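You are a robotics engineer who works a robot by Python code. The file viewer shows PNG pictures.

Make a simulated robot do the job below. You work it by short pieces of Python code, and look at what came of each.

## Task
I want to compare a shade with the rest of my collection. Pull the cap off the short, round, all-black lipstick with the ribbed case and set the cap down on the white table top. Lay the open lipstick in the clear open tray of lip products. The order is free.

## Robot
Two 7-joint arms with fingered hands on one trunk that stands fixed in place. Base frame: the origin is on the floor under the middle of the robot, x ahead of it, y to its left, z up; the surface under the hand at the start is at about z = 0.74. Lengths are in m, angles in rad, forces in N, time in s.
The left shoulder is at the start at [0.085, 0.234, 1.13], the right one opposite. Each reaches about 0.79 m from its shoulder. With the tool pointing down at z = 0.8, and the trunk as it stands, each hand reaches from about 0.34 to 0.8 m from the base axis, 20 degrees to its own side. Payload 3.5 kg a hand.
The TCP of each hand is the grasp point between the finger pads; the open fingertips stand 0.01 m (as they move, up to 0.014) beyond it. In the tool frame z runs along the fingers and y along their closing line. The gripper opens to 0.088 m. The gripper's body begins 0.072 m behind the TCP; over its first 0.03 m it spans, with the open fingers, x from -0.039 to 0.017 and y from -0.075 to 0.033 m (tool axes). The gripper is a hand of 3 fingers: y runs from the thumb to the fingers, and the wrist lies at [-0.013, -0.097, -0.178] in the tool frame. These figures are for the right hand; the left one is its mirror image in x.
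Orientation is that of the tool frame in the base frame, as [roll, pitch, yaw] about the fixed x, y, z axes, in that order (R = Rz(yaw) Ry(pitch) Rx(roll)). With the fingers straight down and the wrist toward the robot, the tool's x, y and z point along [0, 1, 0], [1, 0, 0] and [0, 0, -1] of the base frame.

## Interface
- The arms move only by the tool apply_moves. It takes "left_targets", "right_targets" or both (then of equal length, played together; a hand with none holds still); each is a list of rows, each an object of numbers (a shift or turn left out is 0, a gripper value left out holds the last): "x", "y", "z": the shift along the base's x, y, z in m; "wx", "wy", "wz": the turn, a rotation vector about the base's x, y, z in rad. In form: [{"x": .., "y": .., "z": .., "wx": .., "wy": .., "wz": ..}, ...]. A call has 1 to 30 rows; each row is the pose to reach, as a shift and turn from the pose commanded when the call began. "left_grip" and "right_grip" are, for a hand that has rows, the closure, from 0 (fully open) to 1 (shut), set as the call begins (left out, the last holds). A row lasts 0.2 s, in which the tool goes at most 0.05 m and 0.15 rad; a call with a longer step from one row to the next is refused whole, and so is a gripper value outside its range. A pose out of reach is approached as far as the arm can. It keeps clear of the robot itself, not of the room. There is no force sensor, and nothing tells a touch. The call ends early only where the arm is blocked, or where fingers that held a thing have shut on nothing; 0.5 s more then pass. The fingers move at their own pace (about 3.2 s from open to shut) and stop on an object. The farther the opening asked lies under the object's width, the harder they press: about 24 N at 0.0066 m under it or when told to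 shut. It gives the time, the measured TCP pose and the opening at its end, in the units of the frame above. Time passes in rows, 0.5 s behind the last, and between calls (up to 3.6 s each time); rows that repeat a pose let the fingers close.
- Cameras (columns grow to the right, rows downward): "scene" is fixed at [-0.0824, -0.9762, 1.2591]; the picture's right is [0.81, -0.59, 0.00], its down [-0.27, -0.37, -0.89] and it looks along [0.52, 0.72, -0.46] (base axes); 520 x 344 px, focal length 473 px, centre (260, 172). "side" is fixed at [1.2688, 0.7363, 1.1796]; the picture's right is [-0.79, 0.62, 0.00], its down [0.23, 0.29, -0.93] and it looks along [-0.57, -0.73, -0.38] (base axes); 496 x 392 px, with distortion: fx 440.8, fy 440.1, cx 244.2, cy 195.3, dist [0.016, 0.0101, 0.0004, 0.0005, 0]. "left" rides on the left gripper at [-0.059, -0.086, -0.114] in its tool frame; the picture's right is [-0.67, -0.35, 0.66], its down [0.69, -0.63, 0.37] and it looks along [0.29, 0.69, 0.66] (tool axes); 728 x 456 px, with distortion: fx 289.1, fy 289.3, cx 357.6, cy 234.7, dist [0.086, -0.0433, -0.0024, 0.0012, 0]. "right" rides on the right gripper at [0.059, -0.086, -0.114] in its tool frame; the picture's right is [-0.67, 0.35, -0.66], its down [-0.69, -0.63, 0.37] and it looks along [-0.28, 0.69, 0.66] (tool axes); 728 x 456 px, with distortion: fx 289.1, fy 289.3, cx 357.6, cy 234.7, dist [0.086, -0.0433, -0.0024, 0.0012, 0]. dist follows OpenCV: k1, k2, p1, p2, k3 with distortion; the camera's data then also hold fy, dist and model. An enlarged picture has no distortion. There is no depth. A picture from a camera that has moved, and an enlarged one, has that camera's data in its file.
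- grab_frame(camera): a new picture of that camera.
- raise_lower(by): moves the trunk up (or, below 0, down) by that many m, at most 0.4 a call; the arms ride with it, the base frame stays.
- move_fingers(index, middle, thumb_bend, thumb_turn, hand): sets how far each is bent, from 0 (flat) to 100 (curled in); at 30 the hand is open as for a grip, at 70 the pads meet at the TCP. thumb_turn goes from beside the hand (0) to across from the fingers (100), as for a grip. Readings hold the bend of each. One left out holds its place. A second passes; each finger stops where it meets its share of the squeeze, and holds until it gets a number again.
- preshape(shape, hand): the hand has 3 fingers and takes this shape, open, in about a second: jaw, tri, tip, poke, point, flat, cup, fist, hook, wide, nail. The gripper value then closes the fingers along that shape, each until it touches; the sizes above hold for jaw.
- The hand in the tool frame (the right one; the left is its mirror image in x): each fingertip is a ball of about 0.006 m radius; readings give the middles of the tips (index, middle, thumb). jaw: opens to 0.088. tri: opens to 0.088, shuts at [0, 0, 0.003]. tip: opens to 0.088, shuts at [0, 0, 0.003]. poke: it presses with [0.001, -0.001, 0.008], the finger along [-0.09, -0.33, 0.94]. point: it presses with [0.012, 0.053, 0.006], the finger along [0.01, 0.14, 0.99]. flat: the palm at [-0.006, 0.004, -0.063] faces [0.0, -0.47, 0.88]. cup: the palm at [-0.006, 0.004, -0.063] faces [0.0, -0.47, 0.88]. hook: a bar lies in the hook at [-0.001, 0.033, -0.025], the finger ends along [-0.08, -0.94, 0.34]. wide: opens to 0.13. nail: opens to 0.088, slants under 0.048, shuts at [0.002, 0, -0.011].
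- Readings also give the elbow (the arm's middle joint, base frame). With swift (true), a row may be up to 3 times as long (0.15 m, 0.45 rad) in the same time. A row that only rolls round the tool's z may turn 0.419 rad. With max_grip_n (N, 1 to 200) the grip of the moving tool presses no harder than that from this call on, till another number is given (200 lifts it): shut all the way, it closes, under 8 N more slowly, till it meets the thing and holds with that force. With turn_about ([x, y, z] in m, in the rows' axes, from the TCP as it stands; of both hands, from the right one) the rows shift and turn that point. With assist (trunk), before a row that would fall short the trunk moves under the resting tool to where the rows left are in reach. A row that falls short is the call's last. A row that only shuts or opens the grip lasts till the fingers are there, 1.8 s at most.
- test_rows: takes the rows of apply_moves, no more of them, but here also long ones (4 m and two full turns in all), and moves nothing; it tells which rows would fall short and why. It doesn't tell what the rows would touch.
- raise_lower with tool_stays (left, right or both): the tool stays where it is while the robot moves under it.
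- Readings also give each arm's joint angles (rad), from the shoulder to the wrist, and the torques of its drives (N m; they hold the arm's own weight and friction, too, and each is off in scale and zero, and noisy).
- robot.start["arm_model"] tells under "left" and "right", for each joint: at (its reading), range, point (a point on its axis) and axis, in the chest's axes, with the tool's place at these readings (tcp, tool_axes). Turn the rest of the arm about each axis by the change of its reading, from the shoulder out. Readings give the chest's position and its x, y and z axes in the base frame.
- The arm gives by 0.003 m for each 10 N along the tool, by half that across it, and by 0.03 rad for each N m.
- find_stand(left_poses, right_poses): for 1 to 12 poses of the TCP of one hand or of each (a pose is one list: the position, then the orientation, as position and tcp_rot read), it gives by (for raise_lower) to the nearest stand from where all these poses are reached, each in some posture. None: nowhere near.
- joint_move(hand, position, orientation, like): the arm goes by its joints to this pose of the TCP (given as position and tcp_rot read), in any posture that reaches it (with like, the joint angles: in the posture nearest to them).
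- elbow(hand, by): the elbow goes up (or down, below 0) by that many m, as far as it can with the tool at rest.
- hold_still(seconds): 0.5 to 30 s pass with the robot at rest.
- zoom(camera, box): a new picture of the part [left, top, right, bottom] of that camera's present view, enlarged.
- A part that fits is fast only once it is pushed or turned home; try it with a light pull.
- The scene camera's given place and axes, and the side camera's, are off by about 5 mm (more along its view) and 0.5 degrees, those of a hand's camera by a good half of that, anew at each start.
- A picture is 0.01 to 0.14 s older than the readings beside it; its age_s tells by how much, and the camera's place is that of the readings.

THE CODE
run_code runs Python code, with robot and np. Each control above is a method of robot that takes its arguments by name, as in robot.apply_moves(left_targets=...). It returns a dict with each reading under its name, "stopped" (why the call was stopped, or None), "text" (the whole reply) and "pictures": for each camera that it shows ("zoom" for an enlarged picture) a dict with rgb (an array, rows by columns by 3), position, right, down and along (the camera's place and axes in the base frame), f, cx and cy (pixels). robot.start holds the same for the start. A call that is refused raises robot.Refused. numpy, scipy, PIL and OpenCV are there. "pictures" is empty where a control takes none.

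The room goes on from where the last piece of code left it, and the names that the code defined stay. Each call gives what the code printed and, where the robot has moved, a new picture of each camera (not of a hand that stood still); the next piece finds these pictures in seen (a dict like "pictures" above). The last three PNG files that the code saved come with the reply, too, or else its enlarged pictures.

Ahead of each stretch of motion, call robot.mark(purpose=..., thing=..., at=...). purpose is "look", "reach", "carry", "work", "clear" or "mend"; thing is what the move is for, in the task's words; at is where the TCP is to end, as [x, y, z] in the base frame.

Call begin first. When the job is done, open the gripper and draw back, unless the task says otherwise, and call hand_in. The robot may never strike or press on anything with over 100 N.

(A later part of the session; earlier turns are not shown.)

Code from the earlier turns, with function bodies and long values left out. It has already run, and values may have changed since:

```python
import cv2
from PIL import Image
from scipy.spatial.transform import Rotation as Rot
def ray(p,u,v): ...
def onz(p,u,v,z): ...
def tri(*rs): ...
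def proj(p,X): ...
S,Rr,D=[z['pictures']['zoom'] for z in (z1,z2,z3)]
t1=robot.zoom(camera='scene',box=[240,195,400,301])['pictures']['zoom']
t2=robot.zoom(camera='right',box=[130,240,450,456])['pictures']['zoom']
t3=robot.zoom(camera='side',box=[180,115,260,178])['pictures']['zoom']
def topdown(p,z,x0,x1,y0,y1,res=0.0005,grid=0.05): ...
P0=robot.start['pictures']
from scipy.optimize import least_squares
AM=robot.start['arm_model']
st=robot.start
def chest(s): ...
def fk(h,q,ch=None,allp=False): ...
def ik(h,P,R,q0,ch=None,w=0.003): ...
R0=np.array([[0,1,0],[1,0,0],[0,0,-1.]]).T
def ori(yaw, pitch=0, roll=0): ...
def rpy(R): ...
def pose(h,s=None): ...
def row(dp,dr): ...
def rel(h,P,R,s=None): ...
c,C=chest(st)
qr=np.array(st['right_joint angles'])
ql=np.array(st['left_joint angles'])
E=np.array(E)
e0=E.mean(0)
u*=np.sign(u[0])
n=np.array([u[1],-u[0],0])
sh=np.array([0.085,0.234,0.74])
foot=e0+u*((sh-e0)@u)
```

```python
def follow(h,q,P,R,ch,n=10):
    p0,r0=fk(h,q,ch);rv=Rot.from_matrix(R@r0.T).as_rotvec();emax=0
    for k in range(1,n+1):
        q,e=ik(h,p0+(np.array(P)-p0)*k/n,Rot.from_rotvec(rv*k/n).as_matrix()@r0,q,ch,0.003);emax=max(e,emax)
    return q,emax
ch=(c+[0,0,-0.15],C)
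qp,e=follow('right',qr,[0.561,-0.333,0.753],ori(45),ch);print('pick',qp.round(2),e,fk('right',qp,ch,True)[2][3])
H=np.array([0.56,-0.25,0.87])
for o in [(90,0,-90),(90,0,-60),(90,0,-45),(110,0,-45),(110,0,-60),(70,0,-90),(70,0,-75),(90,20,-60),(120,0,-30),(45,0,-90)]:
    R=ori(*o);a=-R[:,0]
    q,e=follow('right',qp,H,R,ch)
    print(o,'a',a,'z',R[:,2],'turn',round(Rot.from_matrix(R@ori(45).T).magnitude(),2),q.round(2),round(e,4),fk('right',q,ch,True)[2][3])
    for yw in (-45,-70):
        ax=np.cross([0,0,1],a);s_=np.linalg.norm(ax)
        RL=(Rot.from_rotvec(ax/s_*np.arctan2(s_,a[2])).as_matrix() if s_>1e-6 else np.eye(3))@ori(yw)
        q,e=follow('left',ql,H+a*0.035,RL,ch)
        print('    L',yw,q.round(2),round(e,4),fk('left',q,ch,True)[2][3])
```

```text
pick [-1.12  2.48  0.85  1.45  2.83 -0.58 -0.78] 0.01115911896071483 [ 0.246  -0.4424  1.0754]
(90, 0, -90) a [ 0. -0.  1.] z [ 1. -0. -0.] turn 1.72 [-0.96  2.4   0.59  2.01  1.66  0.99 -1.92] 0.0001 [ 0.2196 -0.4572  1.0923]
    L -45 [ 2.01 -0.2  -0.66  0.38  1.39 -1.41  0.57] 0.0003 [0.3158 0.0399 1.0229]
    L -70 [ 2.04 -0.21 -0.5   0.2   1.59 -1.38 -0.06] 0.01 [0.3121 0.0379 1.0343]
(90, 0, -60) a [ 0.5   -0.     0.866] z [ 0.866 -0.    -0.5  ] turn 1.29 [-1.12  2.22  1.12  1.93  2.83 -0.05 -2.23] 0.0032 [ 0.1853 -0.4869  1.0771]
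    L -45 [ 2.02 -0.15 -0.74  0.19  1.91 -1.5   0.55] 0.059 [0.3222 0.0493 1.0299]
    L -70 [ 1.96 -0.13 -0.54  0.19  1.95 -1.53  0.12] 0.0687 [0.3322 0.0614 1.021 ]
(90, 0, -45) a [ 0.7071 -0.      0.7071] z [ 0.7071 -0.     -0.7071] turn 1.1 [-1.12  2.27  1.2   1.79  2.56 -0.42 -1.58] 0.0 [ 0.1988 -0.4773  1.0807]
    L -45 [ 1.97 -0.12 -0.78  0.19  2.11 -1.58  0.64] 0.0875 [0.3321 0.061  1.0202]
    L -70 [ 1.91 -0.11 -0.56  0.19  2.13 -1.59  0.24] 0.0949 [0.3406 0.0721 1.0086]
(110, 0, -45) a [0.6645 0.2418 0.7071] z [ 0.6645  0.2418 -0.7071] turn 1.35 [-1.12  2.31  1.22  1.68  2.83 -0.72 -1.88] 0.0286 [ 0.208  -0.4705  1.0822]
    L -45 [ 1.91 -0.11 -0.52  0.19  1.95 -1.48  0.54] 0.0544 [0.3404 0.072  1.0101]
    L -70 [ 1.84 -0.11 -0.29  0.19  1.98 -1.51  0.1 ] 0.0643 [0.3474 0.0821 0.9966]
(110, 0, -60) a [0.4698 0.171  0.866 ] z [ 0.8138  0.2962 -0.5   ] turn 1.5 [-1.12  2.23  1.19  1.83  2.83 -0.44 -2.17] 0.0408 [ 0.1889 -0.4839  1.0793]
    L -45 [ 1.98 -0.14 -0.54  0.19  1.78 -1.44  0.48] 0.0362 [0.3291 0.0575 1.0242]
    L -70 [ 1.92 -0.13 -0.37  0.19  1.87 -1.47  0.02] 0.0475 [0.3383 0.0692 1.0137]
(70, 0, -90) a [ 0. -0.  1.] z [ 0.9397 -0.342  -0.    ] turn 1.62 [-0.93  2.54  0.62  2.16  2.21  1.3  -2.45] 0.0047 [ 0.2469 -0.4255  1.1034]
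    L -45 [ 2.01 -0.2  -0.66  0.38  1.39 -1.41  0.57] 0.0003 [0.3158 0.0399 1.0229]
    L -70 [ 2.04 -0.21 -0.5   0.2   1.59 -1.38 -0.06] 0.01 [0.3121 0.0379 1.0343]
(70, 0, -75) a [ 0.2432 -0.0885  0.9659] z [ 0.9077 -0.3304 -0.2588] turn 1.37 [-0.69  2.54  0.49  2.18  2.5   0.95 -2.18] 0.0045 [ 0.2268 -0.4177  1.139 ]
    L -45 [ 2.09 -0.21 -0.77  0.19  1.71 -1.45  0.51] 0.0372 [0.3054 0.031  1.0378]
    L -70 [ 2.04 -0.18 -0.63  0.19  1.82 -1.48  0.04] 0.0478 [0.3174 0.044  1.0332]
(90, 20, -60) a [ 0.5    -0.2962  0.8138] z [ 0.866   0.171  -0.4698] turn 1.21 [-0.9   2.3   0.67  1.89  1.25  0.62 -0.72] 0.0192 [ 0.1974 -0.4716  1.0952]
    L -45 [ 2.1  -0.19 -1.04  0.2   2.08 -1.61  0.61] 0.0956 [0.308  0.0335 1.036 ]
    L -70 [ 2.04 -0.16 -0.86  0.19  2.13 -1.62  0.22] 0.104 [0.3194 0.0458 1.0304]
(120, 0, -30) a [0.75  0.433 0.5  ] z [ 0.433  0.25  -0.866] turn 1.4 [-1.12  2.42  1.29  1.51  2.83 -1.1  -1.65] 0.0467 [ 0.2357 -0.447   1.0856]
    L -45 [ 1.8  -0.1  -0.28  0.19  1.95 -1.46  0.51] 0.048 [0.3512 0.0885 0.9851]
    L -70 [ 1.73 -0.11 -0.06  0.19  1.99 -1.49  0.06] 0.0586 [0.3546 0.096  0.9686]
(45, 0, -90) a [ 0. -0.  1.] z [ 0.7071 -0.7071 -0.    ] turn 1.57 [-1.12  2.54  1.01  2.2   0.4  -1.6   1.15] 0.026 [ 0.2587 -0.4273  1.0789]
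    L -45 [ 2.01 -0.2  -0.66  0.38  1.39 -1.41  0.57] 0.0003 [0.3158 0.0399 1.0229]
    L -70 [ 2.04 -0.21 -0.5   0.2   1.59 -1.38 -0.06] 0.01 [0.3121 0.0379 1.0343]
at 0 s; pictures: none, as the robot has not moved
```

```python
def fam(h,P,R,ch,N=60,seed=0):
    rng=np.random.default_rng(seed);rg=np.array(AM[h]['range']);out=[]
    for i in range(N):
        q0=np.array([rng.uniform(0,1.8),rng.uniform(0,1.3),rng.uniform(-1.5,0.6),1.6,rng.uniform(-2.5,2.5),rng.uniform(-2,2),rng.uniform(-2.5,2.5)])
        q,e=ik(h,np.array(P),R,q0,ch,0.002)
        if e<0.001: out.append((fk(h,q,ch,True)[2][3],q))
    out.sort(key=lambda t:(t[1][5]>0,t[0][2]))
    return out
for P,o in (([0.561,-0.333,0.753],(45,0,0)),([0.53,-0.22,0.87],(90,0,-90)),([0.53,-0.22,0.87],(110,0,-60)),([0.343,-0.475,0.757],(-42,0,0))):
    print(P,o)
    F=fam('right',P,ori(*o),ch,30)
    for el,q in F[::2]: print('  ',el,q.round(2))
```

```text
[0.561, -0.333, 0.753] (45, 0, 0)
   [ 0.2411 -0.4418  0.8134] [ 0.71  0.85 -0.    1.55  1.79 -1.81  0.06]
   [ 0.2372 -0.4545  0.8272] [ 0.72  0.92 -0.08  1.55  1.81 -1.72  0.04]
   [ 0.2286 -0.4873  0.8834] [ 0.79  1.16 -0.39  1.55  1.92 -1.39 -0.05]
   [ 0.2284 -0.4891  0.8883] [ 0.8   1.18 -0.42  1.55  1.93 -1.37 -0.05]
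   [ 0.2278 -0.4946  0.9066] [ 0.84  1.24 -0.53  1.56  1.97 -1.27 -0.09]
   [ 0.2353 -0.4972  0.9953] [ 1.3   1.45 -1.28  1.58  2.22 -0.87 -0.31]
   [ 0.2398 -0.4921  1.0168] [ 1.48  1.46 -1.53  1.58  2.31 -0.78 -0.4 ]
   [ 0.2831 -0.3277  0.7634] [0.83 0.37 0.5  1.56 2.83 2.48 1.36]
   [ 0.2832 -0.3277  0.7634] [0.83 0.37 0.5  1.56 2.83 2.48 1.36]
   [ 0.2278 -0.4961  0.9133] [ 0.87  1.26 -0.58  1.56 -1.84  1.24  2.36]
   [ 0.2297 -0.5007  0.9537] [ 1.03  1.37 -0.88  1.57 -1.62  1.05  2.39]
   [ 0.2353 -0.4972  0.9953] [ 1.3   1.45 -1.28  1.58 -1.38  0.87  2.37]
   [ 0.2505 -0.4769  1.0539] [ 1.8   1.43 -1.98  1.58 -0.92  0.63  2.2 ]
[0.53, -0.22, 0.87] (90, 0, -90)
   [ 0.1423 -0.3429  0.6883] [ 0.32  0.35  0.21  2.25  1.35 -1.08 -1.66]
   [ 0.1323 -0.435   0.7406] [ 0.28  0.72  0.02  2.25  1.19 -0.68 -1.49]
   [ 0.1376 -0.4961  0.8169] [ 0.31  1.07 -0.18  2.25  0.74 -0.36 -1.01]
   [ 0.1423 -0.5094  0.8459] [ 0.34  1.18 -0.27  2.25  0.41 -0.29 -0.65]
   [ 0.1464 -0.5168  0.8673] [ 0.38  1.25 -0.34  2.26  0.1  -0.27 -0.31]
   [ 0.1582 -0.526   0.9159] [ 0.51  1.41 -0.55  2.27 -0.48 -0.33  0.41]
   [ 0.1599 -0.5266  0.9222] [ 0.54  1.43 -0.59  2.27 -0.54 -0.35  0.48]
   [ 0.1726 -0.526   0.9634] [ 0.77  1.55 -0.89  2.28 -0.76 -0.48  0.84]
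   [ 0.1758 -0.525   0.9726] [ 0.85  1.57 -0.99  2.28 -0.79 -0.51  0.9 ]
   [ 0.1625 -0.2558  0.6758] [ 0.41  0.05  0.39  2.26 -2.54  1.44  0.58]
   [ 0.1346 -0.4819  0.7933] [ 0.29  0.97 -0.12  2.25 -2.43  0.44  1.7 ]
   [ 0.1371 -0.4942  0.8135] [ 0.3   1.05 -0.17  2.25 -2.55  0.37  1.91]
   [ 0.1893 -0.5179  1.0076] [ 1.22  1.62 -1.43  2.29  1.95  0.64 -2.37]
[0.53, -0.22, 0.87] (110, 0, -60)
   [ 0.2428 -0.3657  0.7474] [ 0.67  0.49  0.33  1.98  2.01 -1.96 -1.07]
   [ 0.2216 -0.4247  0.7764] [ 0.61  0.73  0.17  1.98  2.01 -1.61 -1.2 ]
   [ 0.2152 -0.4426  0.7904] [ 0.59  0.81  0.12  1.98  2.02 -1.5  -1.25]
   [ 0.1998 -0.485   0.8401] [ 0.58  1.05 -0.05  1.98  2.07 -1.19 -1.38]
   [ 0.1879 -0.5163  0.9187] [ 0.67  1.35 -0.34  1.98  2.24 -0.82 -1.62]
   [ 0.1862 -0.5202  0.995 ] [ 1.    1.58 -0.84  2.    2.59 -0.56 -2.01]
   [ 0.1978 -0.4951  1.0852] [ 2.06  1.62 -2.12  2.01 -2.83 -0.45 -2.85]
   [ 0.2299 -0.4019  0.7624] [ 0.63  0.63  0.23  1.98 -2.22  1.75  0.91]
   [ 0.1904 -0.5098  0.8938] [ 0.63  1.26 -0.23  1.98 -1.46  0.93  1.11]
   [ 0.1859 -0.521   0.9551] [ 0.78  1.47 -0.52  1.99 -1.12  0.69  1.01]
   [ 0.186  -0.5207  0.9888] [ 0.96  1.57 -0.78  2.   -0.89  0.58  0.88]
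   [ 0.1875 -0.5175  1.0151] [ 1.18  1.62 -1.06  2.01 -0.67  0.51  0.73]
   [ 0.1983 -0.4942  1.0871] [ 2.08  1.61 -2.15  2.01  0.1   0.45  0.04]
[0.343, -0.475, 0.757] (-42, 0, 0)
   [ 0.0253 -0.4826  0.7854] [-0.11  0.88  0.56  2.38  1.42 -2.24  1.67]
   [ 0.0088 -0.509   0.8338] [-0.24  1.05  0.54  2.37  1.39 -2.04  1.71]
   [ 0.0022 -0.5224  0.8696] [-0.33  1.16  0.55  2.37  1.37 -1.9   1.74]
   [-0.0007 -0.5338  0.9187] [-0.47  1.31  0.58  2.36  1.34 -1.72  1.79]
   [ 0.3783 -0.1751  1.0315] [ 2.    0.13  2.21  2.41 -0.37 -1.41 -1.23]
   [ 0.052  -0.5034  1.1114] [ 0.9   2.21 -1.25  2.43  1.07 -1.01  2.07]
   [ 0.1338 -0.4259  1.1915] [-0.04  2.54 -0.59  2.38  0.69 -0.6   2.58]
   [ 0.0865 -0.4027  0.7084] [0.15 0.51 0.68 2.4  2.34 2.68 2.45]
   [ 0.3659 -0.1537  0.9007] [ 1.59 -0.08  1.87  2.43  1.83  1.85  1.28]
   [ 0.0004 -0.5369  0.9425] [-0.55  1.38  0.61  2.35 -2.81  1.64 -2.31]
   [ 0.0615 -0.496   1.1252] [ 0.69  2.23 -1.07  2.42 -2.59  0.95 -1.53]
   [ 0.0692 -0.4893  1.1355] [ 0.55  2.26 -0.96  2.41 -2.59  0.9  -1.46]
at 0 s; pictures: none, as the robot has not moved
```

```python
def Z(cam,box):
    return robot.zoom(camera=cam,box=[int(round(b)) for b in box])['pictures']['zoom']
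views=[]
def store(cam,box,s):
    p=Z(cam,box);p['cam']=cam;p['s']={k:v for k,v in s.items() if k not in('pictures','arm_model')};views.append(p);return p
for b in ([150,0,330,130],[190,240,370,353],[290,70,470,183]): store('right',b,st)
for b in ([360,130,540,243],[440,0,620,113]): store('left',b,st)
for H in ([0.52,-0.22,0.86],[0.50,-0.23,0.86]):
  H=np.array(H)
  for o in [(105,0,-90),(105,0,-75),(110,0,-65),(100,0,-70)]:
    R=ori(*o);a=-R[:,0]
    q,e=follow('right',np.array([0.84,1.24,-0.53,1.56,1.97,-1.27,-0.09]),H,R,ch)
    print(H,o,'a',a,q.round(2),round(e,4),fk('right',q,ch,True)[2][3])
    for yw in (-45,-20):
        ax=np.cross([0,0,1],a);s_=np.linalg.norm(ax)
        RL=(Rot.from_rotvec(ax/s_*np.arctan2(s_,a[2])).as_matrix() if s_>1e-6 else np.eye(3))@ori(yw)
        q,e=follow('left',ql,H+a*0.035,RL,ch);q2,e2=follow('left',q,H+a*0.1,RL,ch)
        print('    L',yw,q.round(2),round(e,4),round(e2,4),fk('left',q,ch,True)[2][3])
def tips(h,s):
    p,R=pose(h,s);return p+np.array(s[h+'_fingertips'])@R.T
def overlay(p,pts,rad=0.006,name=None,gamma=0.6,extra=None):
    im=np.ascontiguousarray((255*(p['rgb']/255.)**gamma).astype('u1'))
    for X in pts:
        u_=proj(p,X)[0];r=rad*p['f']/((X-p['position'])@p['along'])
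        cv2.circle(im,(int(round(u_[0])),int(round(u_[1]))),int(round(r)),(255,255,0),1);cv2.drawMarker(im,(int(round(u_[0])),int(round(u_[1]))),(255,0,0),0,6,1)
    if extra is not None:
        for poly in extra:
            cv2.polylines(im,[np.round(proj(p,poly)).astype('i4')],False,(0,255,255),1)
    if name: Image.fromarray(im).save(name)
    return im
pa=store('right',[320,190,440,265],st);pb=store('right',[230,360,350,435],st)
overlay(pa,tips('right',st),name='a.png');overlay(pb,tips('right',st),name='b.png');
```

```text
[ 0.52 -0.22  0.86] (105, 0, -90) a [0. 0. 1.] [ 0.26  0.86  0.03  2.11  1.96 -0.68 -2.12] 0.0001 [ 0.127  -0.4651  0.7693]
    L -45 [ 1.73 -0.03 -0.71  1.04  1.37 -1.71  0.97] 0.0 0.0 [0.3577 0.1028 0.964 ]
    L -20 [ 1.83 -0.06 -0.84  1.    1.35 -1.86  1.52] 0.0 0.0 [0.3496 0.0856 0.9851]
[ 0.52 -0.22  0.86] (105, 0, -75) a [0.25   0.067  0.9659] [ 0.36  1.02 -0.01  2.12  1.86 -0.81 -1.64] 0.0 [ 0.1505 -0.4899  0.8127]
    L -45 [ 1.79 -0.08 -0.55  0.74  1.53 -1.71  0.82] 0.0001 0.0003 [0.3505 0.0873 0.9791]
    L -20 [ 1.89 -0.11 -0.69  0.69  1.5  -1.82  1.34] 0.0001 0.0023 [0.3407 0.0712 0.9996]
[ 0.52 -0.22  0.86] (110, 0, -65) a [0.3971 0.1445 0.9063] [ 0.48  1.04 -0.01  2.03  2.04 -1.08 -1.51] 0.0 [ 0.1771 -0.488   0.8262]
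    L -45 [ 1.83 -0.1  -0.45  0.53  1.63 -1.68  0.72] 0.0001 0.0121 [0.3468 0.0807 0.9901]
    L -20 [ 1.93 -0.13 -0.6   0.47  1.6  -1.77  1.21] 0.0002 0.014 [0.3346 0.0632 1.0113]
[ 0.52 -0.22  0.86] (100, 0, -70) a [0.3368 0.0594 0.9397] [ 0.4   1.15 -0.09  2.17  1.67 -0.72 -1.36] 0.0 [ 0.1557 -0.5059  0.8467]
    L -45 [ 1.89 -0.13 -0.5   0.48  1.6  -1.69  0.71] 0.0002 0.0144 [0.3384 0.068  1.0038]
    L -20 [ 2.   -0.18 -0.65  0.39  1.57 -1.76  1.17] 0.0003 0.0167 [0.321  0.0466 1.0238]
[ 0.5  -0.23  0.86] (105, 0, -90) a [0. 0. 1.] [ 0.18  0.85  0.1   2.16  2.   -0.71 -2.13] 0.0001 [ 0.105  -0.4668  0.7659]
    L -45 [ 1.73 -0.05 -0.72  1.09  1.37 -1.74  1.04] 0.0 0.0 [0.3554 0.0983 0.9615]
    L -20 [ 1.83 -0.08 -0.85  1.04  1.37 -1.91  1.59] 0.0 0.0 [0.3465 0.0802 0.9844]
[ 0.5  -0.23  0.86] (105, 0, -75) a [0.25   0.067  0.9659] [ 0.27  1.03  0.07  2.18  1.9  -0.82 -1.66] 0.0 [ 0.1285 -0.4949  0.811 ]
    L -45 [ 1.76 -0.09 -0.57  0.83  1.53 -1.74  0.92] 0.0 0.0 [0.3501 0.0871 0.9705]
    L -20 [ 1.87 -0.11 -0.71  0.78  1.51 -1.86  1.43] 0.0 0.0 [0.3407 0.0708 0.9939]
[ 0.5  -0.23  0.86] (110, 0, -65) a [0.3971 0.1445 0.9063] [ 0.39  1.06  0.06  2.09  2.07 -1.08 -1.52] 0.0 [ 0.1561 -0.4956  0.8258]
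    L -45 [ 1.77 -0.1  -0.47  0.69  1.62 -1.72  0.84] 0.0001 0.0048 [0.349  0.085  0.9738]
    L -20 [ 1.88 -0.12 -0.62  0.63  1.6  -1.83  1.34] 0.0001 0.0076 [0.3392 0.0688 0.9982]
[ 0.5  -0.23  0.86] (100, 0, -70) a [0.3368 0.0594 0.9397] [ 0.29  1.17 -0.    2.23  1.71 -0.72 -1.38] 0.0 [ 0.1329 -0.5124  0.8474]
    L -45 [ 1.83 -0.13 -0.52  0.64  1.6  -1.74  0.84] 0.0001 0.0079 [0.3423 0.0732 0.9879]
    L -20 [ 1.94 -0.16 -0.66  0.56  1.58 -1.84  1.32] 0.0001 0.0111 [0.3283 0.0541 1.0107]
at 0 s; pictures: a.png, b.png
```

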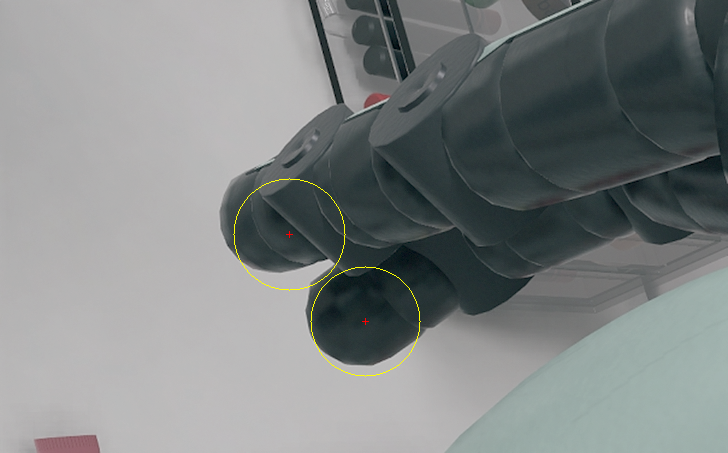

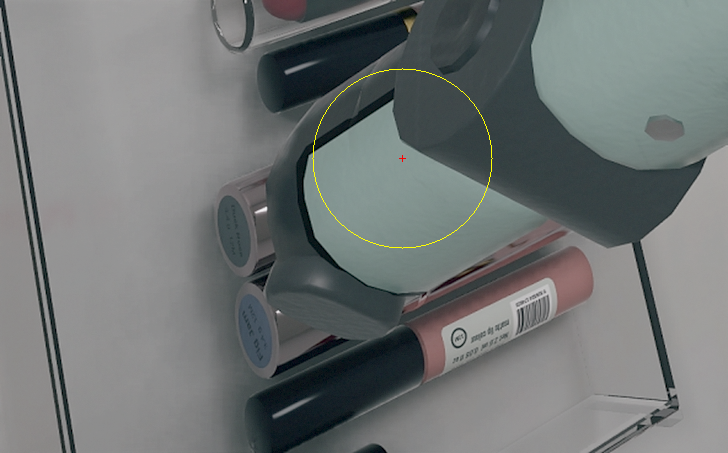

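```python
robot.mark(purpose='reach',thing='short black ribbed lipstick',at=[0.561,-0.333,0.754])
st=robot.raise_lower(by=-0.15)
print(st['text'])
```

```text
clock: 2.4
left_position: [0.4889, -0.023, 0.9137]
left_tcp_rot: [-3.141, 0.0, 1.569]
left_grip_width: 0.0877
left_shape: jaw
left_bend: [30.0, 30.0, 30.0, 97.0]
left_fingertips: [[-0.0049, 0.048, 0.0021], [0.0086, 0.0505, 0.0036], [-0.0008, -0.0503, 0.0007]]
left_joint angles: [2.573, 0.81, -1.491, 2.028, 2.082, -1.808, 2.347]
left_joint torques: [11.44, 2.58, 5.76, -2.45, -0.4, -0.21, 0.01]
left_elbow: [0.3994, 0.2773, 1.1298]
right_position: [0.3487, -0.3868, 0.8699]
right_tcp_rot: [-3.116, -0.006, 1.573]
right_grip_width: 0.0879
right_shape: jaw
right_bend: [30.0, 30.0, 30.0, 97.0]
right_fingertips: [[0.0044, 0.0492, 0.0022], [-0.0091, 0.0495, 0.0032], [0.0001, -0.0501, 0.0008]]
right_joint angles: [-0.6, 1.236, 1.583, 2.519, 2.22, -1.724, 1.091]
right_joint torques: [-0.63, 4.67, 3.01, -2.3, -0.12, 0.23, 0.02]
right_elbow: [0.026, -0.5229, 0.931]
trunk travel left (down, up): [-0.047, 0.407]
chest position: [0.099, -0.0022, 0.9445]
chest axes: [[0.9067, 0.0005, -0.4218], [0.0, 1.0, 0.0012], [0.4218, -0.0011, 0.9067]]
at 2 s; pictures: scene, right, left, side
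```

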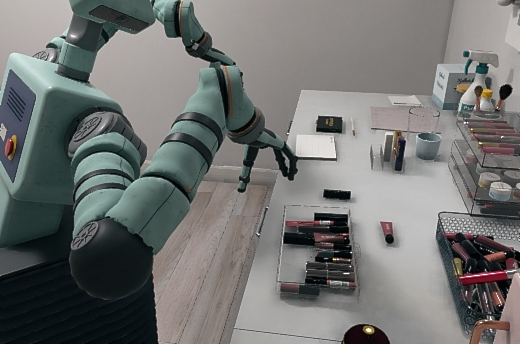

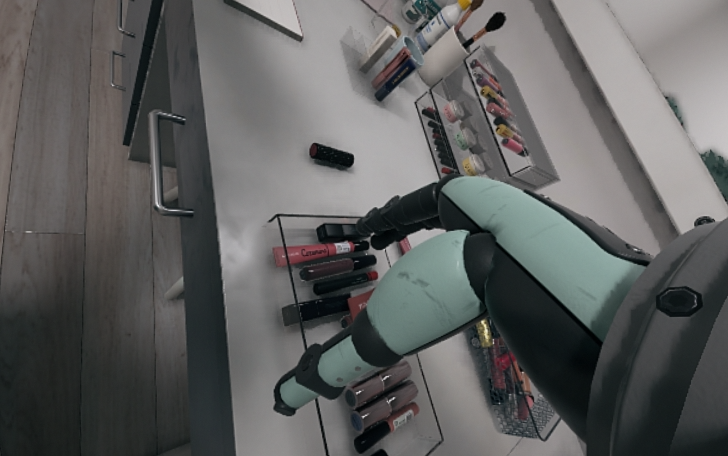

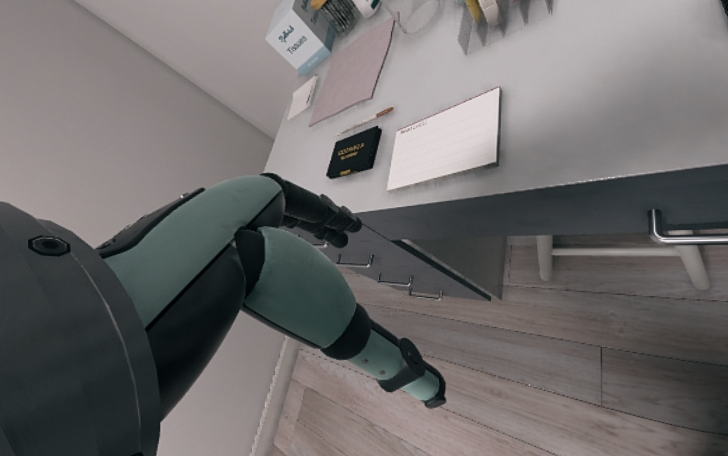

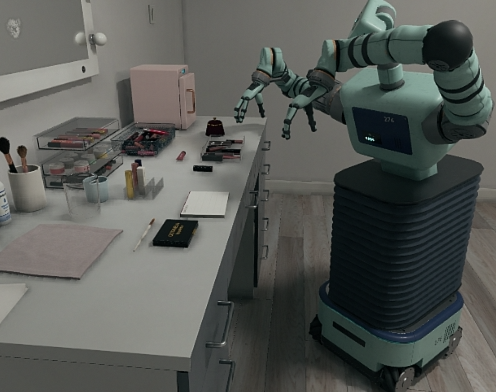

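```python
v1=store('right',[280,125,390,194],st)
v2=store('right',[255,195,405,289],st)
v3=store('right',[290,350,460,456],st)
ch=chest(st)
for P,o in (([0.561,-0.333,0.80],(45,0,0)),([0.58,-0.24,0.86],(105,0,-70)),([0.343,-0.475,0.757],(-42,0,0))):
    print(P,o)
    F=fam('right',P,ori(*o),ch,30)
    for el,q in F[::2]: 
        if q[5]<0: print('  ',el,q.round(2))
print(robot.test_rows(right_targets=[rel('right',[0.561,-0.333,0.80],ori(45)),rel('right',[0.561,-0.333,0.753],ori(45)),rel('right',[0.561,-0.333,0.8],ori(45)),rel('right',[0.58,-0.24,0.86],ori(105,0,-70))])['text'])
```

```text
[0.561, -0.333, 0.8] (45, 0, 0)
   [ 0.2753 -0.491   0.82  ] [ 0.8   1.14  0.19  1.87  2.07 -1.9   0.35]
   [ 0.2524 -0.5195  0.8847] [ 0.75  1.4   0.01  1.87  2.1  -1.53  0.19]
   [ 0.2504 -0.5214  0.893 ] [ 0.75  1.44 -0.02  1.87  2.11 -1.49  0.17]
   [ 0.2395 -0.5264  0.9545] [ 0.84  1.66 -0.28  1.87  2.19 -1.2   0.01]
   [ 0.2371 -0.5189  1.0072] [ 1.44  1.82 -1.03  1.9   2.29 -0.98 -0.14]
   [ 0.2367 -0.4983  1.0474] [-0.41  2.08  0.7   1.78  2.49 -0.82 -0.34]
   [ 0.2431 -0.4753  1.0855] [-0.07  2.23  0.24  1.8   2.76 -0.69 -0.6 ]
[0.58, -0.24, 0.86] (105, 0, -70)
   [ 0.2899 -0.3649  0.6931] [ 0.8   0.5   0.51  2.15  1.96 -1.86 -1.15]
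   [ 0.2481 -0.455   0.7423] [ 0.64  0.86  0.33  2.14  1.93 -1.33 -1.33]
   [ 0.2359 -0.4808  0.7697] [ 0.59  1.    0.27  2.14  1.95 -1.15 -1.39]
   [ 0.2199 -0.5146  0.8268] [ 0.52  1.23  0.18  2.14  2.02 -0.85 -1.53]
   [ 0.2093 -0.5334  0.9587] [ 0.46  1.71 -0.05  2.13  2.65 -0.35 -2.24]
[0.343, -0.475, 0.757] (-42, 0, 0)
every row is in reach
right fingertips at the last pose, as now bent (base frame): [[0.568, -0.191, 0.855], [0.573, -0.189, 0.868], [0.594, -0.287, 0.86]]
at 2 s; pictures: scene, side, 059_zoom.png, 060_zoom.png, 061_zoom.png
```

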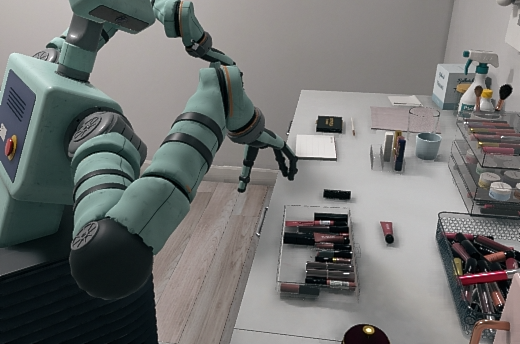

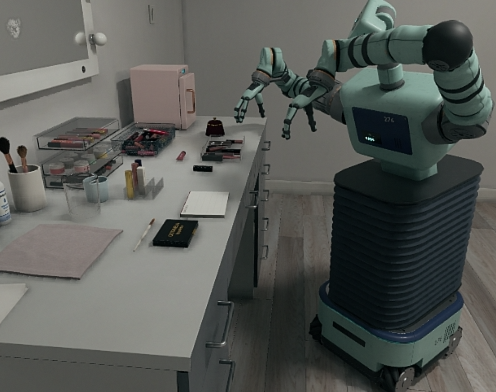

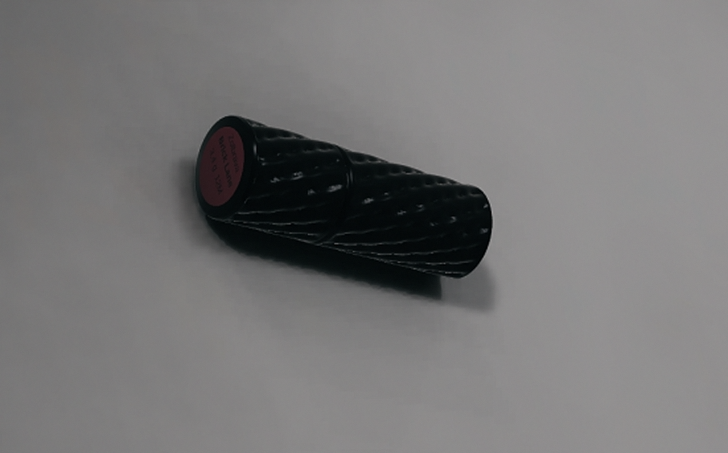

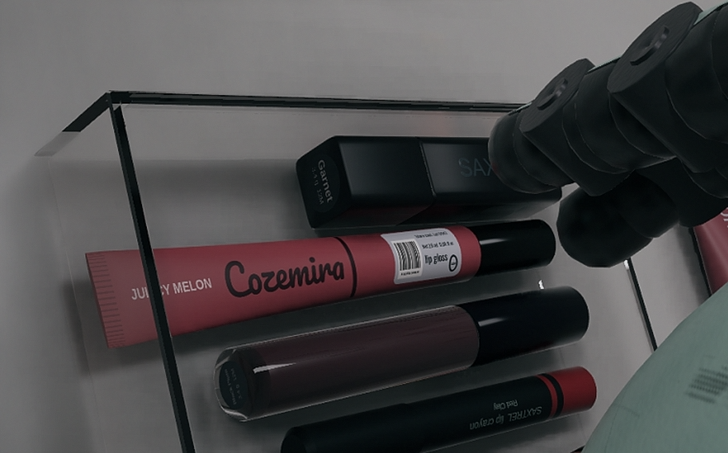

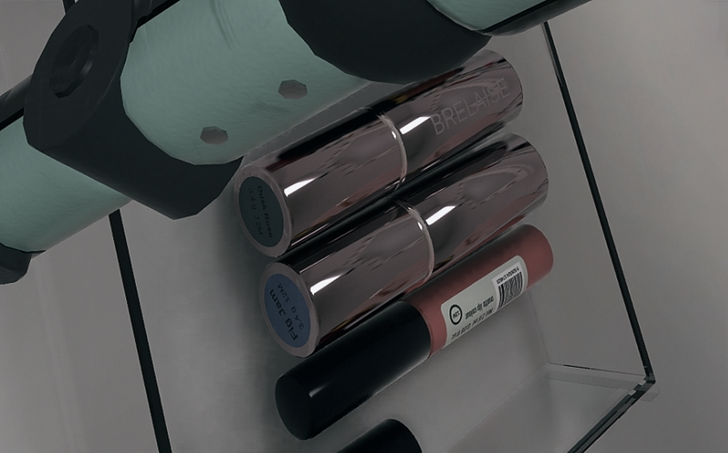

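```python
B,err=tri(ray(v1,220,166),ray(Rr,188,204));print(B,err)
Cc,err=tri(ray(v1,467,231),ray(Rr,428,229));print(Cc,err)
print(onz(v1,220,166,0.7497),onz(v1,467,231,0.7497))
def smooth(n):
    t=np.arange(1,n+1)/n
    return t*t*(3-2*t)
def path(h,way,vmax=0.04,wmax=0.12,n=None,s=None,nmin=2):
    # way: list of (P,R); Bezier through control points for position, eased timing
    p0,r0=pose(h,s)
    pts=[p0]+[np.array(w[0],float) for w in way]
    rvs=[np.zeros(3)]+[Rot.from_matrix(w[1]@r0.T).as_rotvec() for w in way]
    def bez(c,t):
        c=list(c)
        while len(c)>1: c=[(1-t)*a+t*b for a,b in zip(c[:-1],c[1:])]
        return c[0]
    for k in ([n] if n else range(nmin,31)):
        ts=np.r_[0,smooth(k)]
        Ps=np.array([bez(pts,t) for t in ts]);Ws=np.array([bez(rvs,t) for t in ts])
        if np.linalg.norm(np.diff(Ps,axis=0),axis=1).max()<=vmax and np.linalg.norm(np.diff(Ws,axis=0),axis=1).max()<=wmax: break
    return [row(P-p0,W) for P,W in zip(Ps[1:],Ws[1:])]
def show(s,hs=('left','right')):
    print('t',s['clock'],'stopped',s['stopped'],'chest',s['chest position'])
    for h in hs:
        for k in ('position','tcp_rot','grip_width','bend','fingertips','joint angles','joint torques','elbow'): print(' ',h,k,s[h+'_'+k])
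G=np.array([0.558,-0.330,0.79])
rows=path('right',[([0.53,-0.335,0.88],ori(42)),(G,ori(45))])
print(len(rows),robot.test_rows(right_targets=rows)['text'])
if abs(B[2]-0.75)<0.01:
    robot.mark(purpose='reach',thing='short black ribbed lipstick',at=[0.558,-0.330,0.754])
    st=robot.apply_moves(right_targets=rows,right_grip=0.55)
    show(st,['right'])
```

```text
[ 0.5483 -0.322   0.7494] [0.0008752701896748357, 0.0008752701896746377]
[ 0.5903 -0.3642  0.75  ] [0.0007535276777312212, 0.0007535276777311937]
[ 0.548  -0.3229  0.7497] [ 0.5906 -0.3649  0.7497]
13 every row is in reach
right fingertips at the last pose, as now bent (base frame): [[0.589, -0.291, 0.788], [0.6, -0.3, 0.787], [0.523, -0.364, 0.79]]
t 6.1 stopped None chest [0.1016, -0.0016, 0.9453]
  right position [0.5581, -0.3292, 0.7902]
  right tcp_rot [-3.135, -0.001, 2.352]
  right grip_width 0.0389
  right bend [52.0, 52.0, 53.0, 100.0]
  right fingertips [[0.0049, 0.0263, 0.0039], [-0.0097, 0.0258, 0.0035], [-0.0004, -0.0267, 0.0021]]
  right joint angles [-0.497, 2.054, 0.806, 1.82, 2.403, -0.822, -0.272]
  right joint torques [6.33, 3.16, 4.31, -1.72, 0.08, 0.26, 0.06]
  right elbow [0.2336, -0.5009, 1.0365]
at 6 s; pictures: scene, right, side
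```

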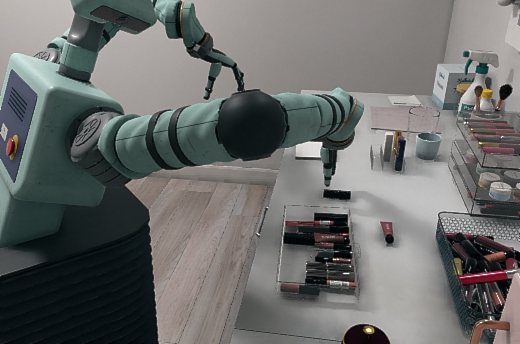

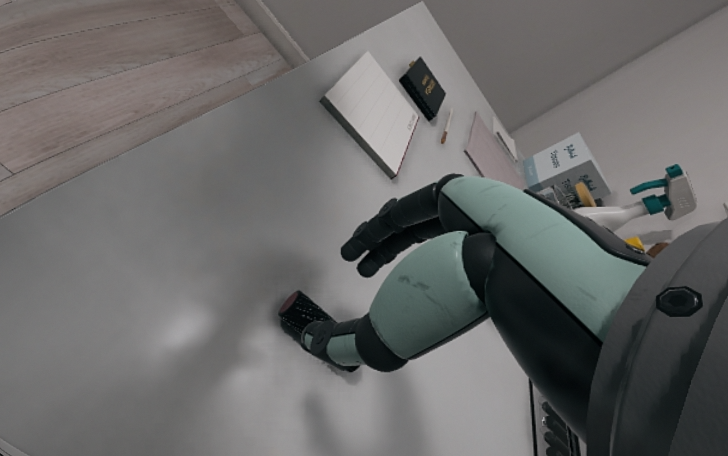

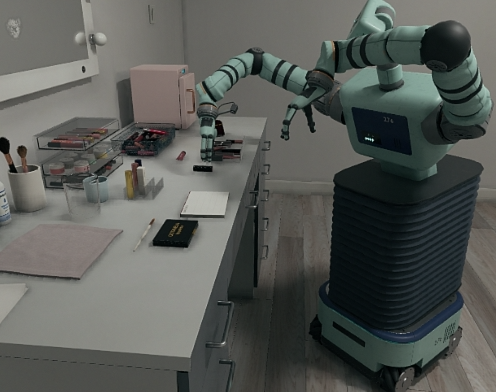

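```python
def cyl(B,a,r,ss):
    a=a/np.linalg.norm(a);e1=np.cross(a,[0.3,0.2,1.0]);e1/=np.linalg.norm(e1);e2=np.cross(a,e1);t=np.linspace(0,2*np.pi,40)
    return [B+a*s_+r*(np.outer(np.cos(t),e1)+np.outer(np.sin(t),e2)) for s_ in ss]
s1=st
w1=store('scene',[295,155,375,208],st);w2=store('side',[175,128,240,179],st);w3=store('right',[240,235,420,348],st)
for p,nm in ((w1,'a'),(w2,'b'),(w3,'c')):
    overlay(p,tips('right',st),name=nm+'.png',extra=cyl(B,Cc-B,0.0095,[0,0.022,0.06]))
    print(proj(p,tips('right',st)),proj(p,B))
```

```text
[[177.407  107.3108]
 [220.8191 110.0925]
 [186.9846 176.1082]] [[145.834  240.2728]]
[[269.1915 242.8783]
 [232.6482 240.1815]
 [281.2788 198.1883]] [[302.7563 309.9438]]
[[450.4342  72.8226]
 [516.9759 139.3697]
 [325.7267 408.9335]] [[190.9292 247.808 ]]
at 6 s; pictures: a.png, b.png, c.png
```

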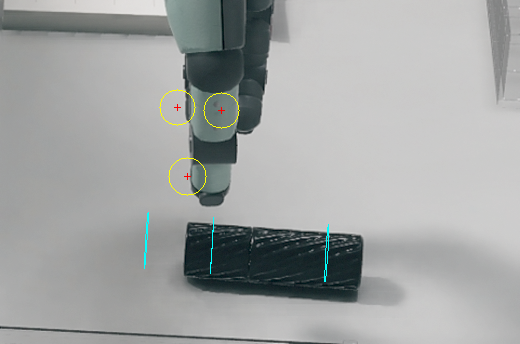

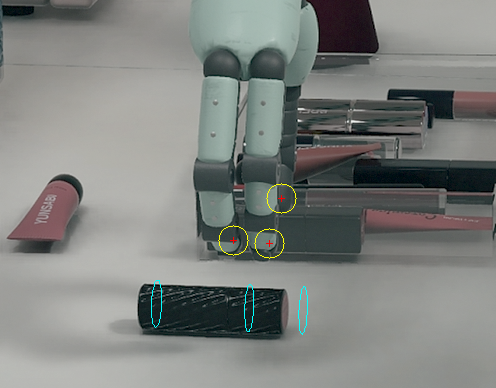

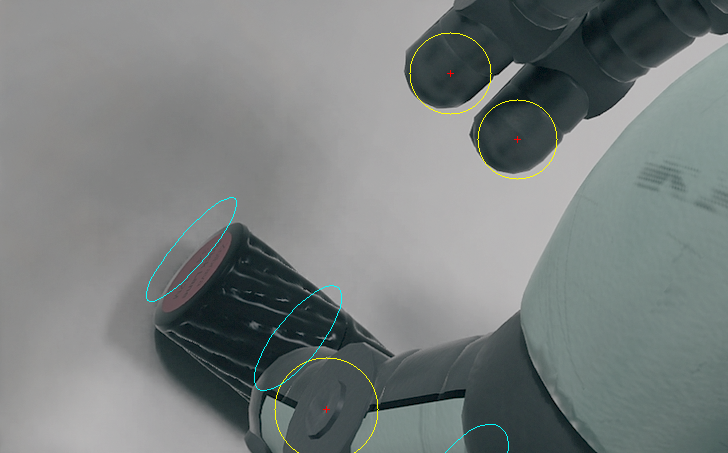

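```python
def crop(p,box,k,name,gamma=0.55,step=10):
    im=(255*(p['rgb']/255.)**gamma).astype('u1')[box[1]:box[3],box[0]:box[2]]
    im=cv2.resize(im,None,fx=k,fy=k,interpolation=cv2.INTER_CUBIC)
    for x in range(-(-box[0]//step)*step,box[2],step):
        X=int((x-box[0]+.5)*k);cv2.line(im,(X,0),(X,8),(255,255,0),1)
        if x%(2*step)==0: cv2.putText(im,str(x),(X-12,20),0,0.4,(255,255,0),1)
    for y in range(-(-box[1]//step)*step,box[3],step):
        Y=int((y-box[1]+.5)*k);cv2.line(im,(0,Y),(8,Y),(255,255,0),1)
        if y%(2*step)==0: cv2.putText(im,str(y),(10,Y+4),0,0.4,(255,255,0),1)
    Image.fromarray(im).save(name)
crop(w1,[160,80,380,310],4,'a.png');crop(w2,[120,160,320,350],4,'b.png')
w4=store('right',[300,40,460,190],st);overlay(w4,[],name='c.png');
```

```text
at 6 s; pictures: a.png, b.png, c.png
```

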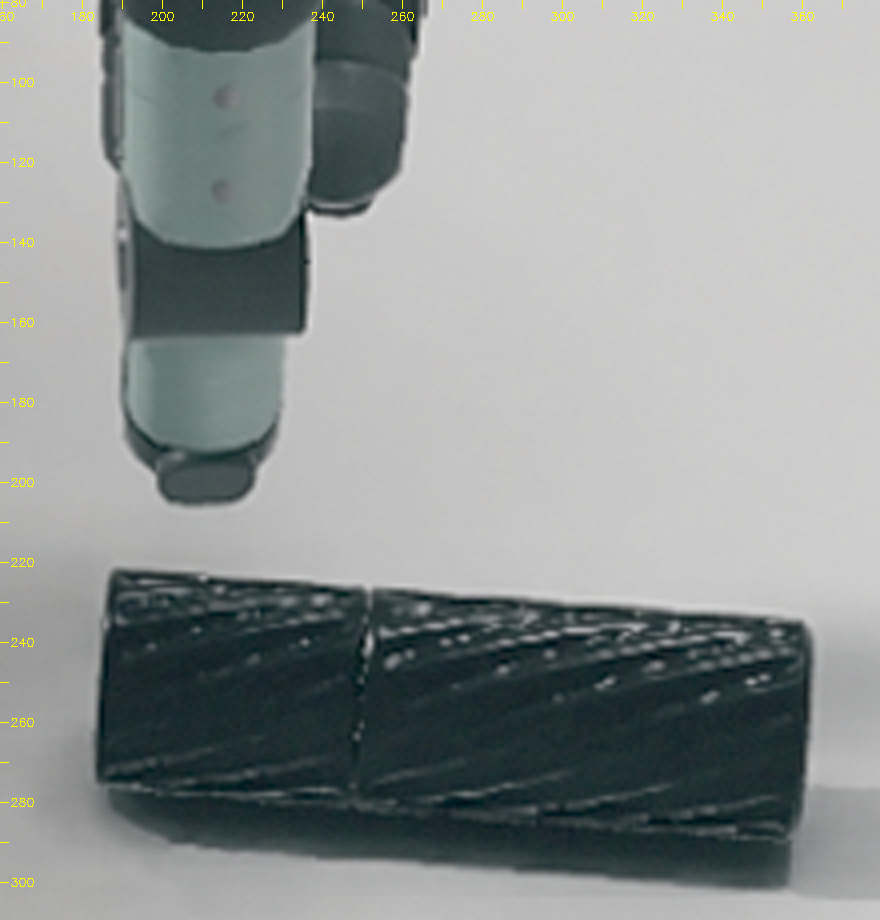

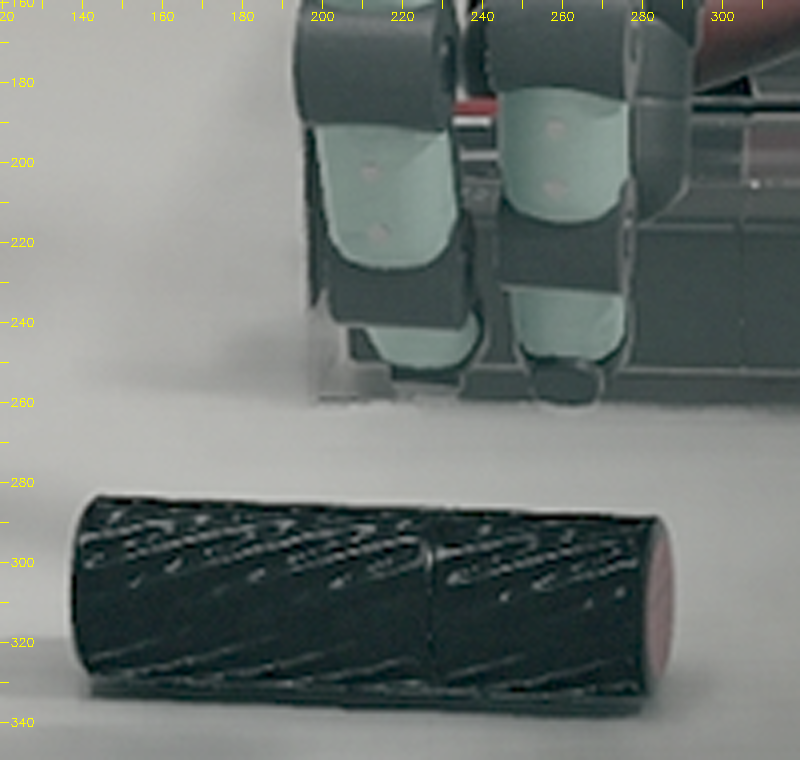

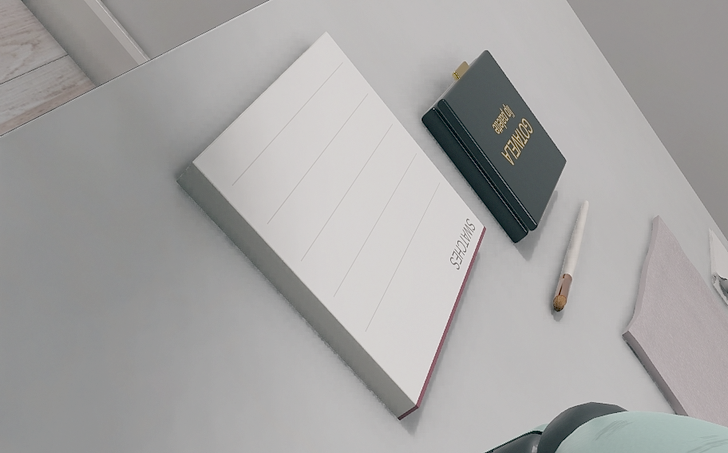

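```python
n_sc=Z('scene',[280,120,360,173]);n_sd=Z('side',[168,175,240,232])
a_=overlay(views[0],[],gamma=0.8);b_=overlay(views[3],[],gamma=0.8)
Image.fromarray(a_).save('a.png');Image.fromarray(b_).save('b.png');overlay(n_sd,[],name='c.png',gamma=0.8);
```

```text
at 6 s; pictures: a.png, b.png, c.png
```

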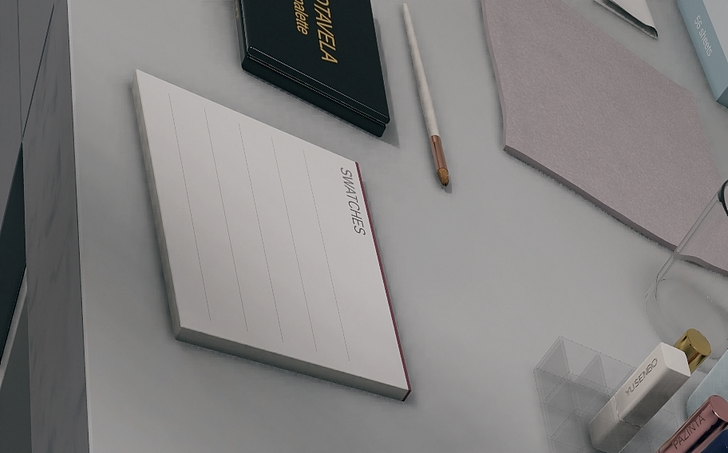

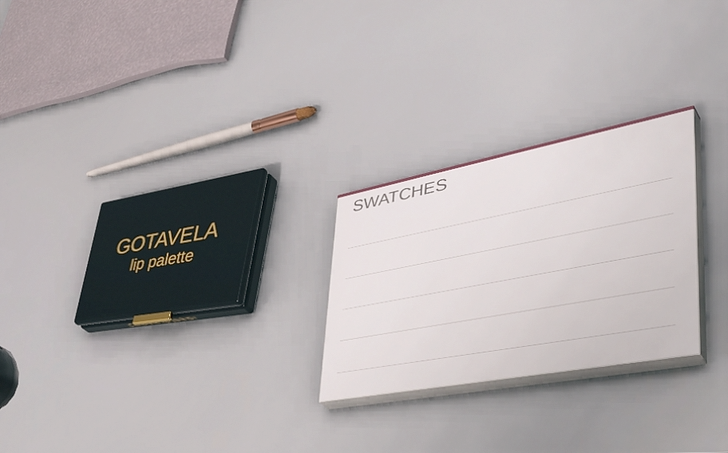

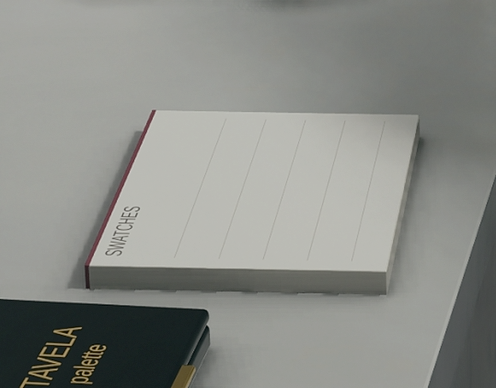

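```python
def tag(p,cam,k): p['cam']=cam;p['k']=k;return p
for p in (S,t1,w1,n_sc): tag(p,'scene',None)
for p in (D,t3,w2,n_sd): tag(p,'side',None)
for p in (Rr,t2,pa,pb,views[0]): tag(p,'right',0)
tag(views[3],'left',3)
for p in (v1,v2,v3): tag(p,'right',1)
for p in (w3,w4): tag(p,'right',2)
OBS={'B':[(Rr,188,204),(v1,220,166),(w3,195,272),(w1,185.5,248.5),(w2,284,311)],
'C':[(Rr,428,229),(v1,467,231),(w1,360.5,262),(w2,141,306)],
'N1':[(views[0],182,327),(w4,192,162),(views[3],701,354),(n_sd,418,115)],
'N1b':[(views[0],178,338),(w4,178,180),(views[3],706,363)],
'N2':[(views[0],136,69),(w4,327,32),(views[3],319,402),(n_sd,387,272)],
'N3':[(views[0],358,163),(w4,486,228),(views[3],338,196),(n_sd,85,265)],
'N4':[(views[0],411,390),(w4,419,406),(views[3],694,106),(n_sd,153,110)],
'N4b':[(views[0],404,401),(w4,400,420)],
'T1':[(t1,147,32),(t2,201,58),(t3,371,237),(v2,113,96)],
'T2':[(t1,356,42),(t2,386,41),(t3,133,232)],
'T3':[(t1,387,298),(t2,469,394),(t3,190,123),(v3,652,381)],
'T4':[(t1,121,281),(t3,397,126)],
'F':[(pb,256,330),(v3,286,310)],'F2':[(pb,234,230),(v3,261,211)]}
T0=tips('right',robot.start);T1=tips('right',s1)
KN=[(pa,277,216,T0[0],1),(pa,360,311,T0[1],1),(w3,445,68,T1[0],1),(w3,512,134,T1[1],1),
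    (w1,209.5,179,T1[2],0),(w1,243.5,113.5,T1[1],0),(w2,262,242,T1[0],0),(w2,225.5,238,T1[1],0)]
CAMS=['scene','side','right','left']
def adj(p,d):
    M=np.array([p['right'],p['down'],p['along']]).T
    M2=M@Rot.from_rotvec(d[3:]).as_matrix()
    q=dict(p);q['position']=p['position']+M@d[:3];q['right'],q['down'],q['along']=M2.T;return q
def solveBA(OBS,KN,nk=4):
    names=list(OBS);X0=np.array([tri(*[ray(*o) for o in OBS[k]])[0] for k in names])
    sig=np.array([[.005,.005,.008,.009,.009,.009]]*2+[[.003,.003,.004,.005,.005,.005]]*2)
    def f(x):
        cd=x[:24].reshape(4,6);kd=x[24:24+6*nk].reshape(nk,6);X=x[24+6*nk:].reshape(-1,3)
        r=list((cd/sig).ravel())+list((kd/np.array([.0003]*3+[.0015]*3)).ravel())
        for i,k in enumerate(names):
            for p,u_,v_ in OBS[k]:
                d=cd[CAMS.index(p['cam'])]+(kd[p['k']] if p['k'] is not None else 0)
                r+=list((proj(adj(p,d),X[i])[0]-[u_,v_])/(3 if k=='C' else 1.5))
        for p,u_,v_,Xk,own in KN:
            r+=list((proj(adj(p,cd[CAMS.index(p['cam'])]),Xk)[0]-[u_,v_])/(5 if own else 2))
        g=dict(zip(names,X))
        r+=[(g['B'][2]-g['C'][2])/.0002,(g['N1b'][2]-g['N4b'][2])/.0003,(g['B'][2]-.0095-g['N1b'][2])/.0005]
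        r+=[(g['N1'][2]-g[k][2])/.0003 for k in('N2','N3','N4')]+[(g['T1'][2]-g[k][2])/.0005 for k in('T2','T3','T4')]
        return np.array(r)
    s=least_squares(f,np.r_[np.zeros(24+6*nk),X0.ravel()],x_scale=0.001)
    sd=np.sqrt(np.diag(np.linalg.inv(s.jac.T@s.jac)))[24+6*nk:].reshape(-1,3)
    return dict(zip(CAMS,s.x[:24].reshape(4,6))),dict(zip(names,s.x[24+6*nk:].reshape(-1,3))),s,dict(zip(names,sd))
CD,PT,sol,SD=solveBA(OBS,KN)
print(CD,np.sqrt(np.mean(sol.fun**2)),np.abs(sol.fun).max())
for k in PT: print(k,PT[k],SD[k])
ax=PT['C']-PT['B'];print(np.linalg.norm(ax),np.degrees(np.arctan2(ax[1],ax[0])))
def cal(p,cam=None): return adj(p,CD[cam or p['cam']])
for p,nm in ((w1,'a'),(v1,'b'),(w3,'c')):
    overlay(cal(p),T1,name=nm+'.png',extra=cyl(PT['B'],ax,0.0095,[0,0.022,0.06]))
```

```text
{'scene': array([-0.0033,  0.0018, -0.0075,  0.0031, -0.0054,  0.0028]), 'side': array([ 0.0006,  0.0031, -0.0075,  0.0018,  0.0019, -0.0021]), 'right': array([ 0.0001,  0.0018,  0.0047,  0.002 ,  0.0048, -0.0002]), 'left': array([-0.0029,  0.0011,  0.0029, -0.0012, -0.0047,  0.0001])} 0.42983478413643395 1.1734947263726463
B [ 0.5514 -0.3259  0.748 ] [0.0006 0.0004 0.0005]
C [ 0.5936 -0.3679  0.748 ] [0.0008 0.0006 0.0005]
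N1 [ 0.6247 -0.1402  0.7474] [0.0007 0.0008 0.0006]
N1b [ 0.6255 -0.1398  0.7388] [0.0008 0.0008 0.0006]
N2 [ 0.7217 -0.0282  0.7473] [0.0011 0.0011 0.0007]
N3 [ 0.8013 -0.0972  0.7475] [0.0011 0.001  0.0007]
N4 [ 0.7045 -0.2088  0.7475] [0.0008 0.0008 0.0006]
N4b [ 0.7048 -0.2091  0.7387] [0.0012 0.0009 0.0007]
T1 [ 0.4282 -0.345   0.7708] [0.0006 0.0005 0.0006]
T2 [ 0.5238 -0.4295  0.7708] [0.0009 0.0009 0.0007]
T3 [ 0.3672 -0.6053  0.7708] [0.001  0.0012 0.0007]
T4 [ 0.2724 -0.5206  0.7708] [0.0014 0.0017 0.0008]
F [ 0.3393 -0.5175  0.7481] [0.0012 0.0016 0.0023]
F2 [ 0.3513 -0.5016  0.7499] [0.0012 0.0015 0.0023]
0.059583469372979724 -44.7973660835405
at 6 s; pictures: a.png, b.png, c.png
```

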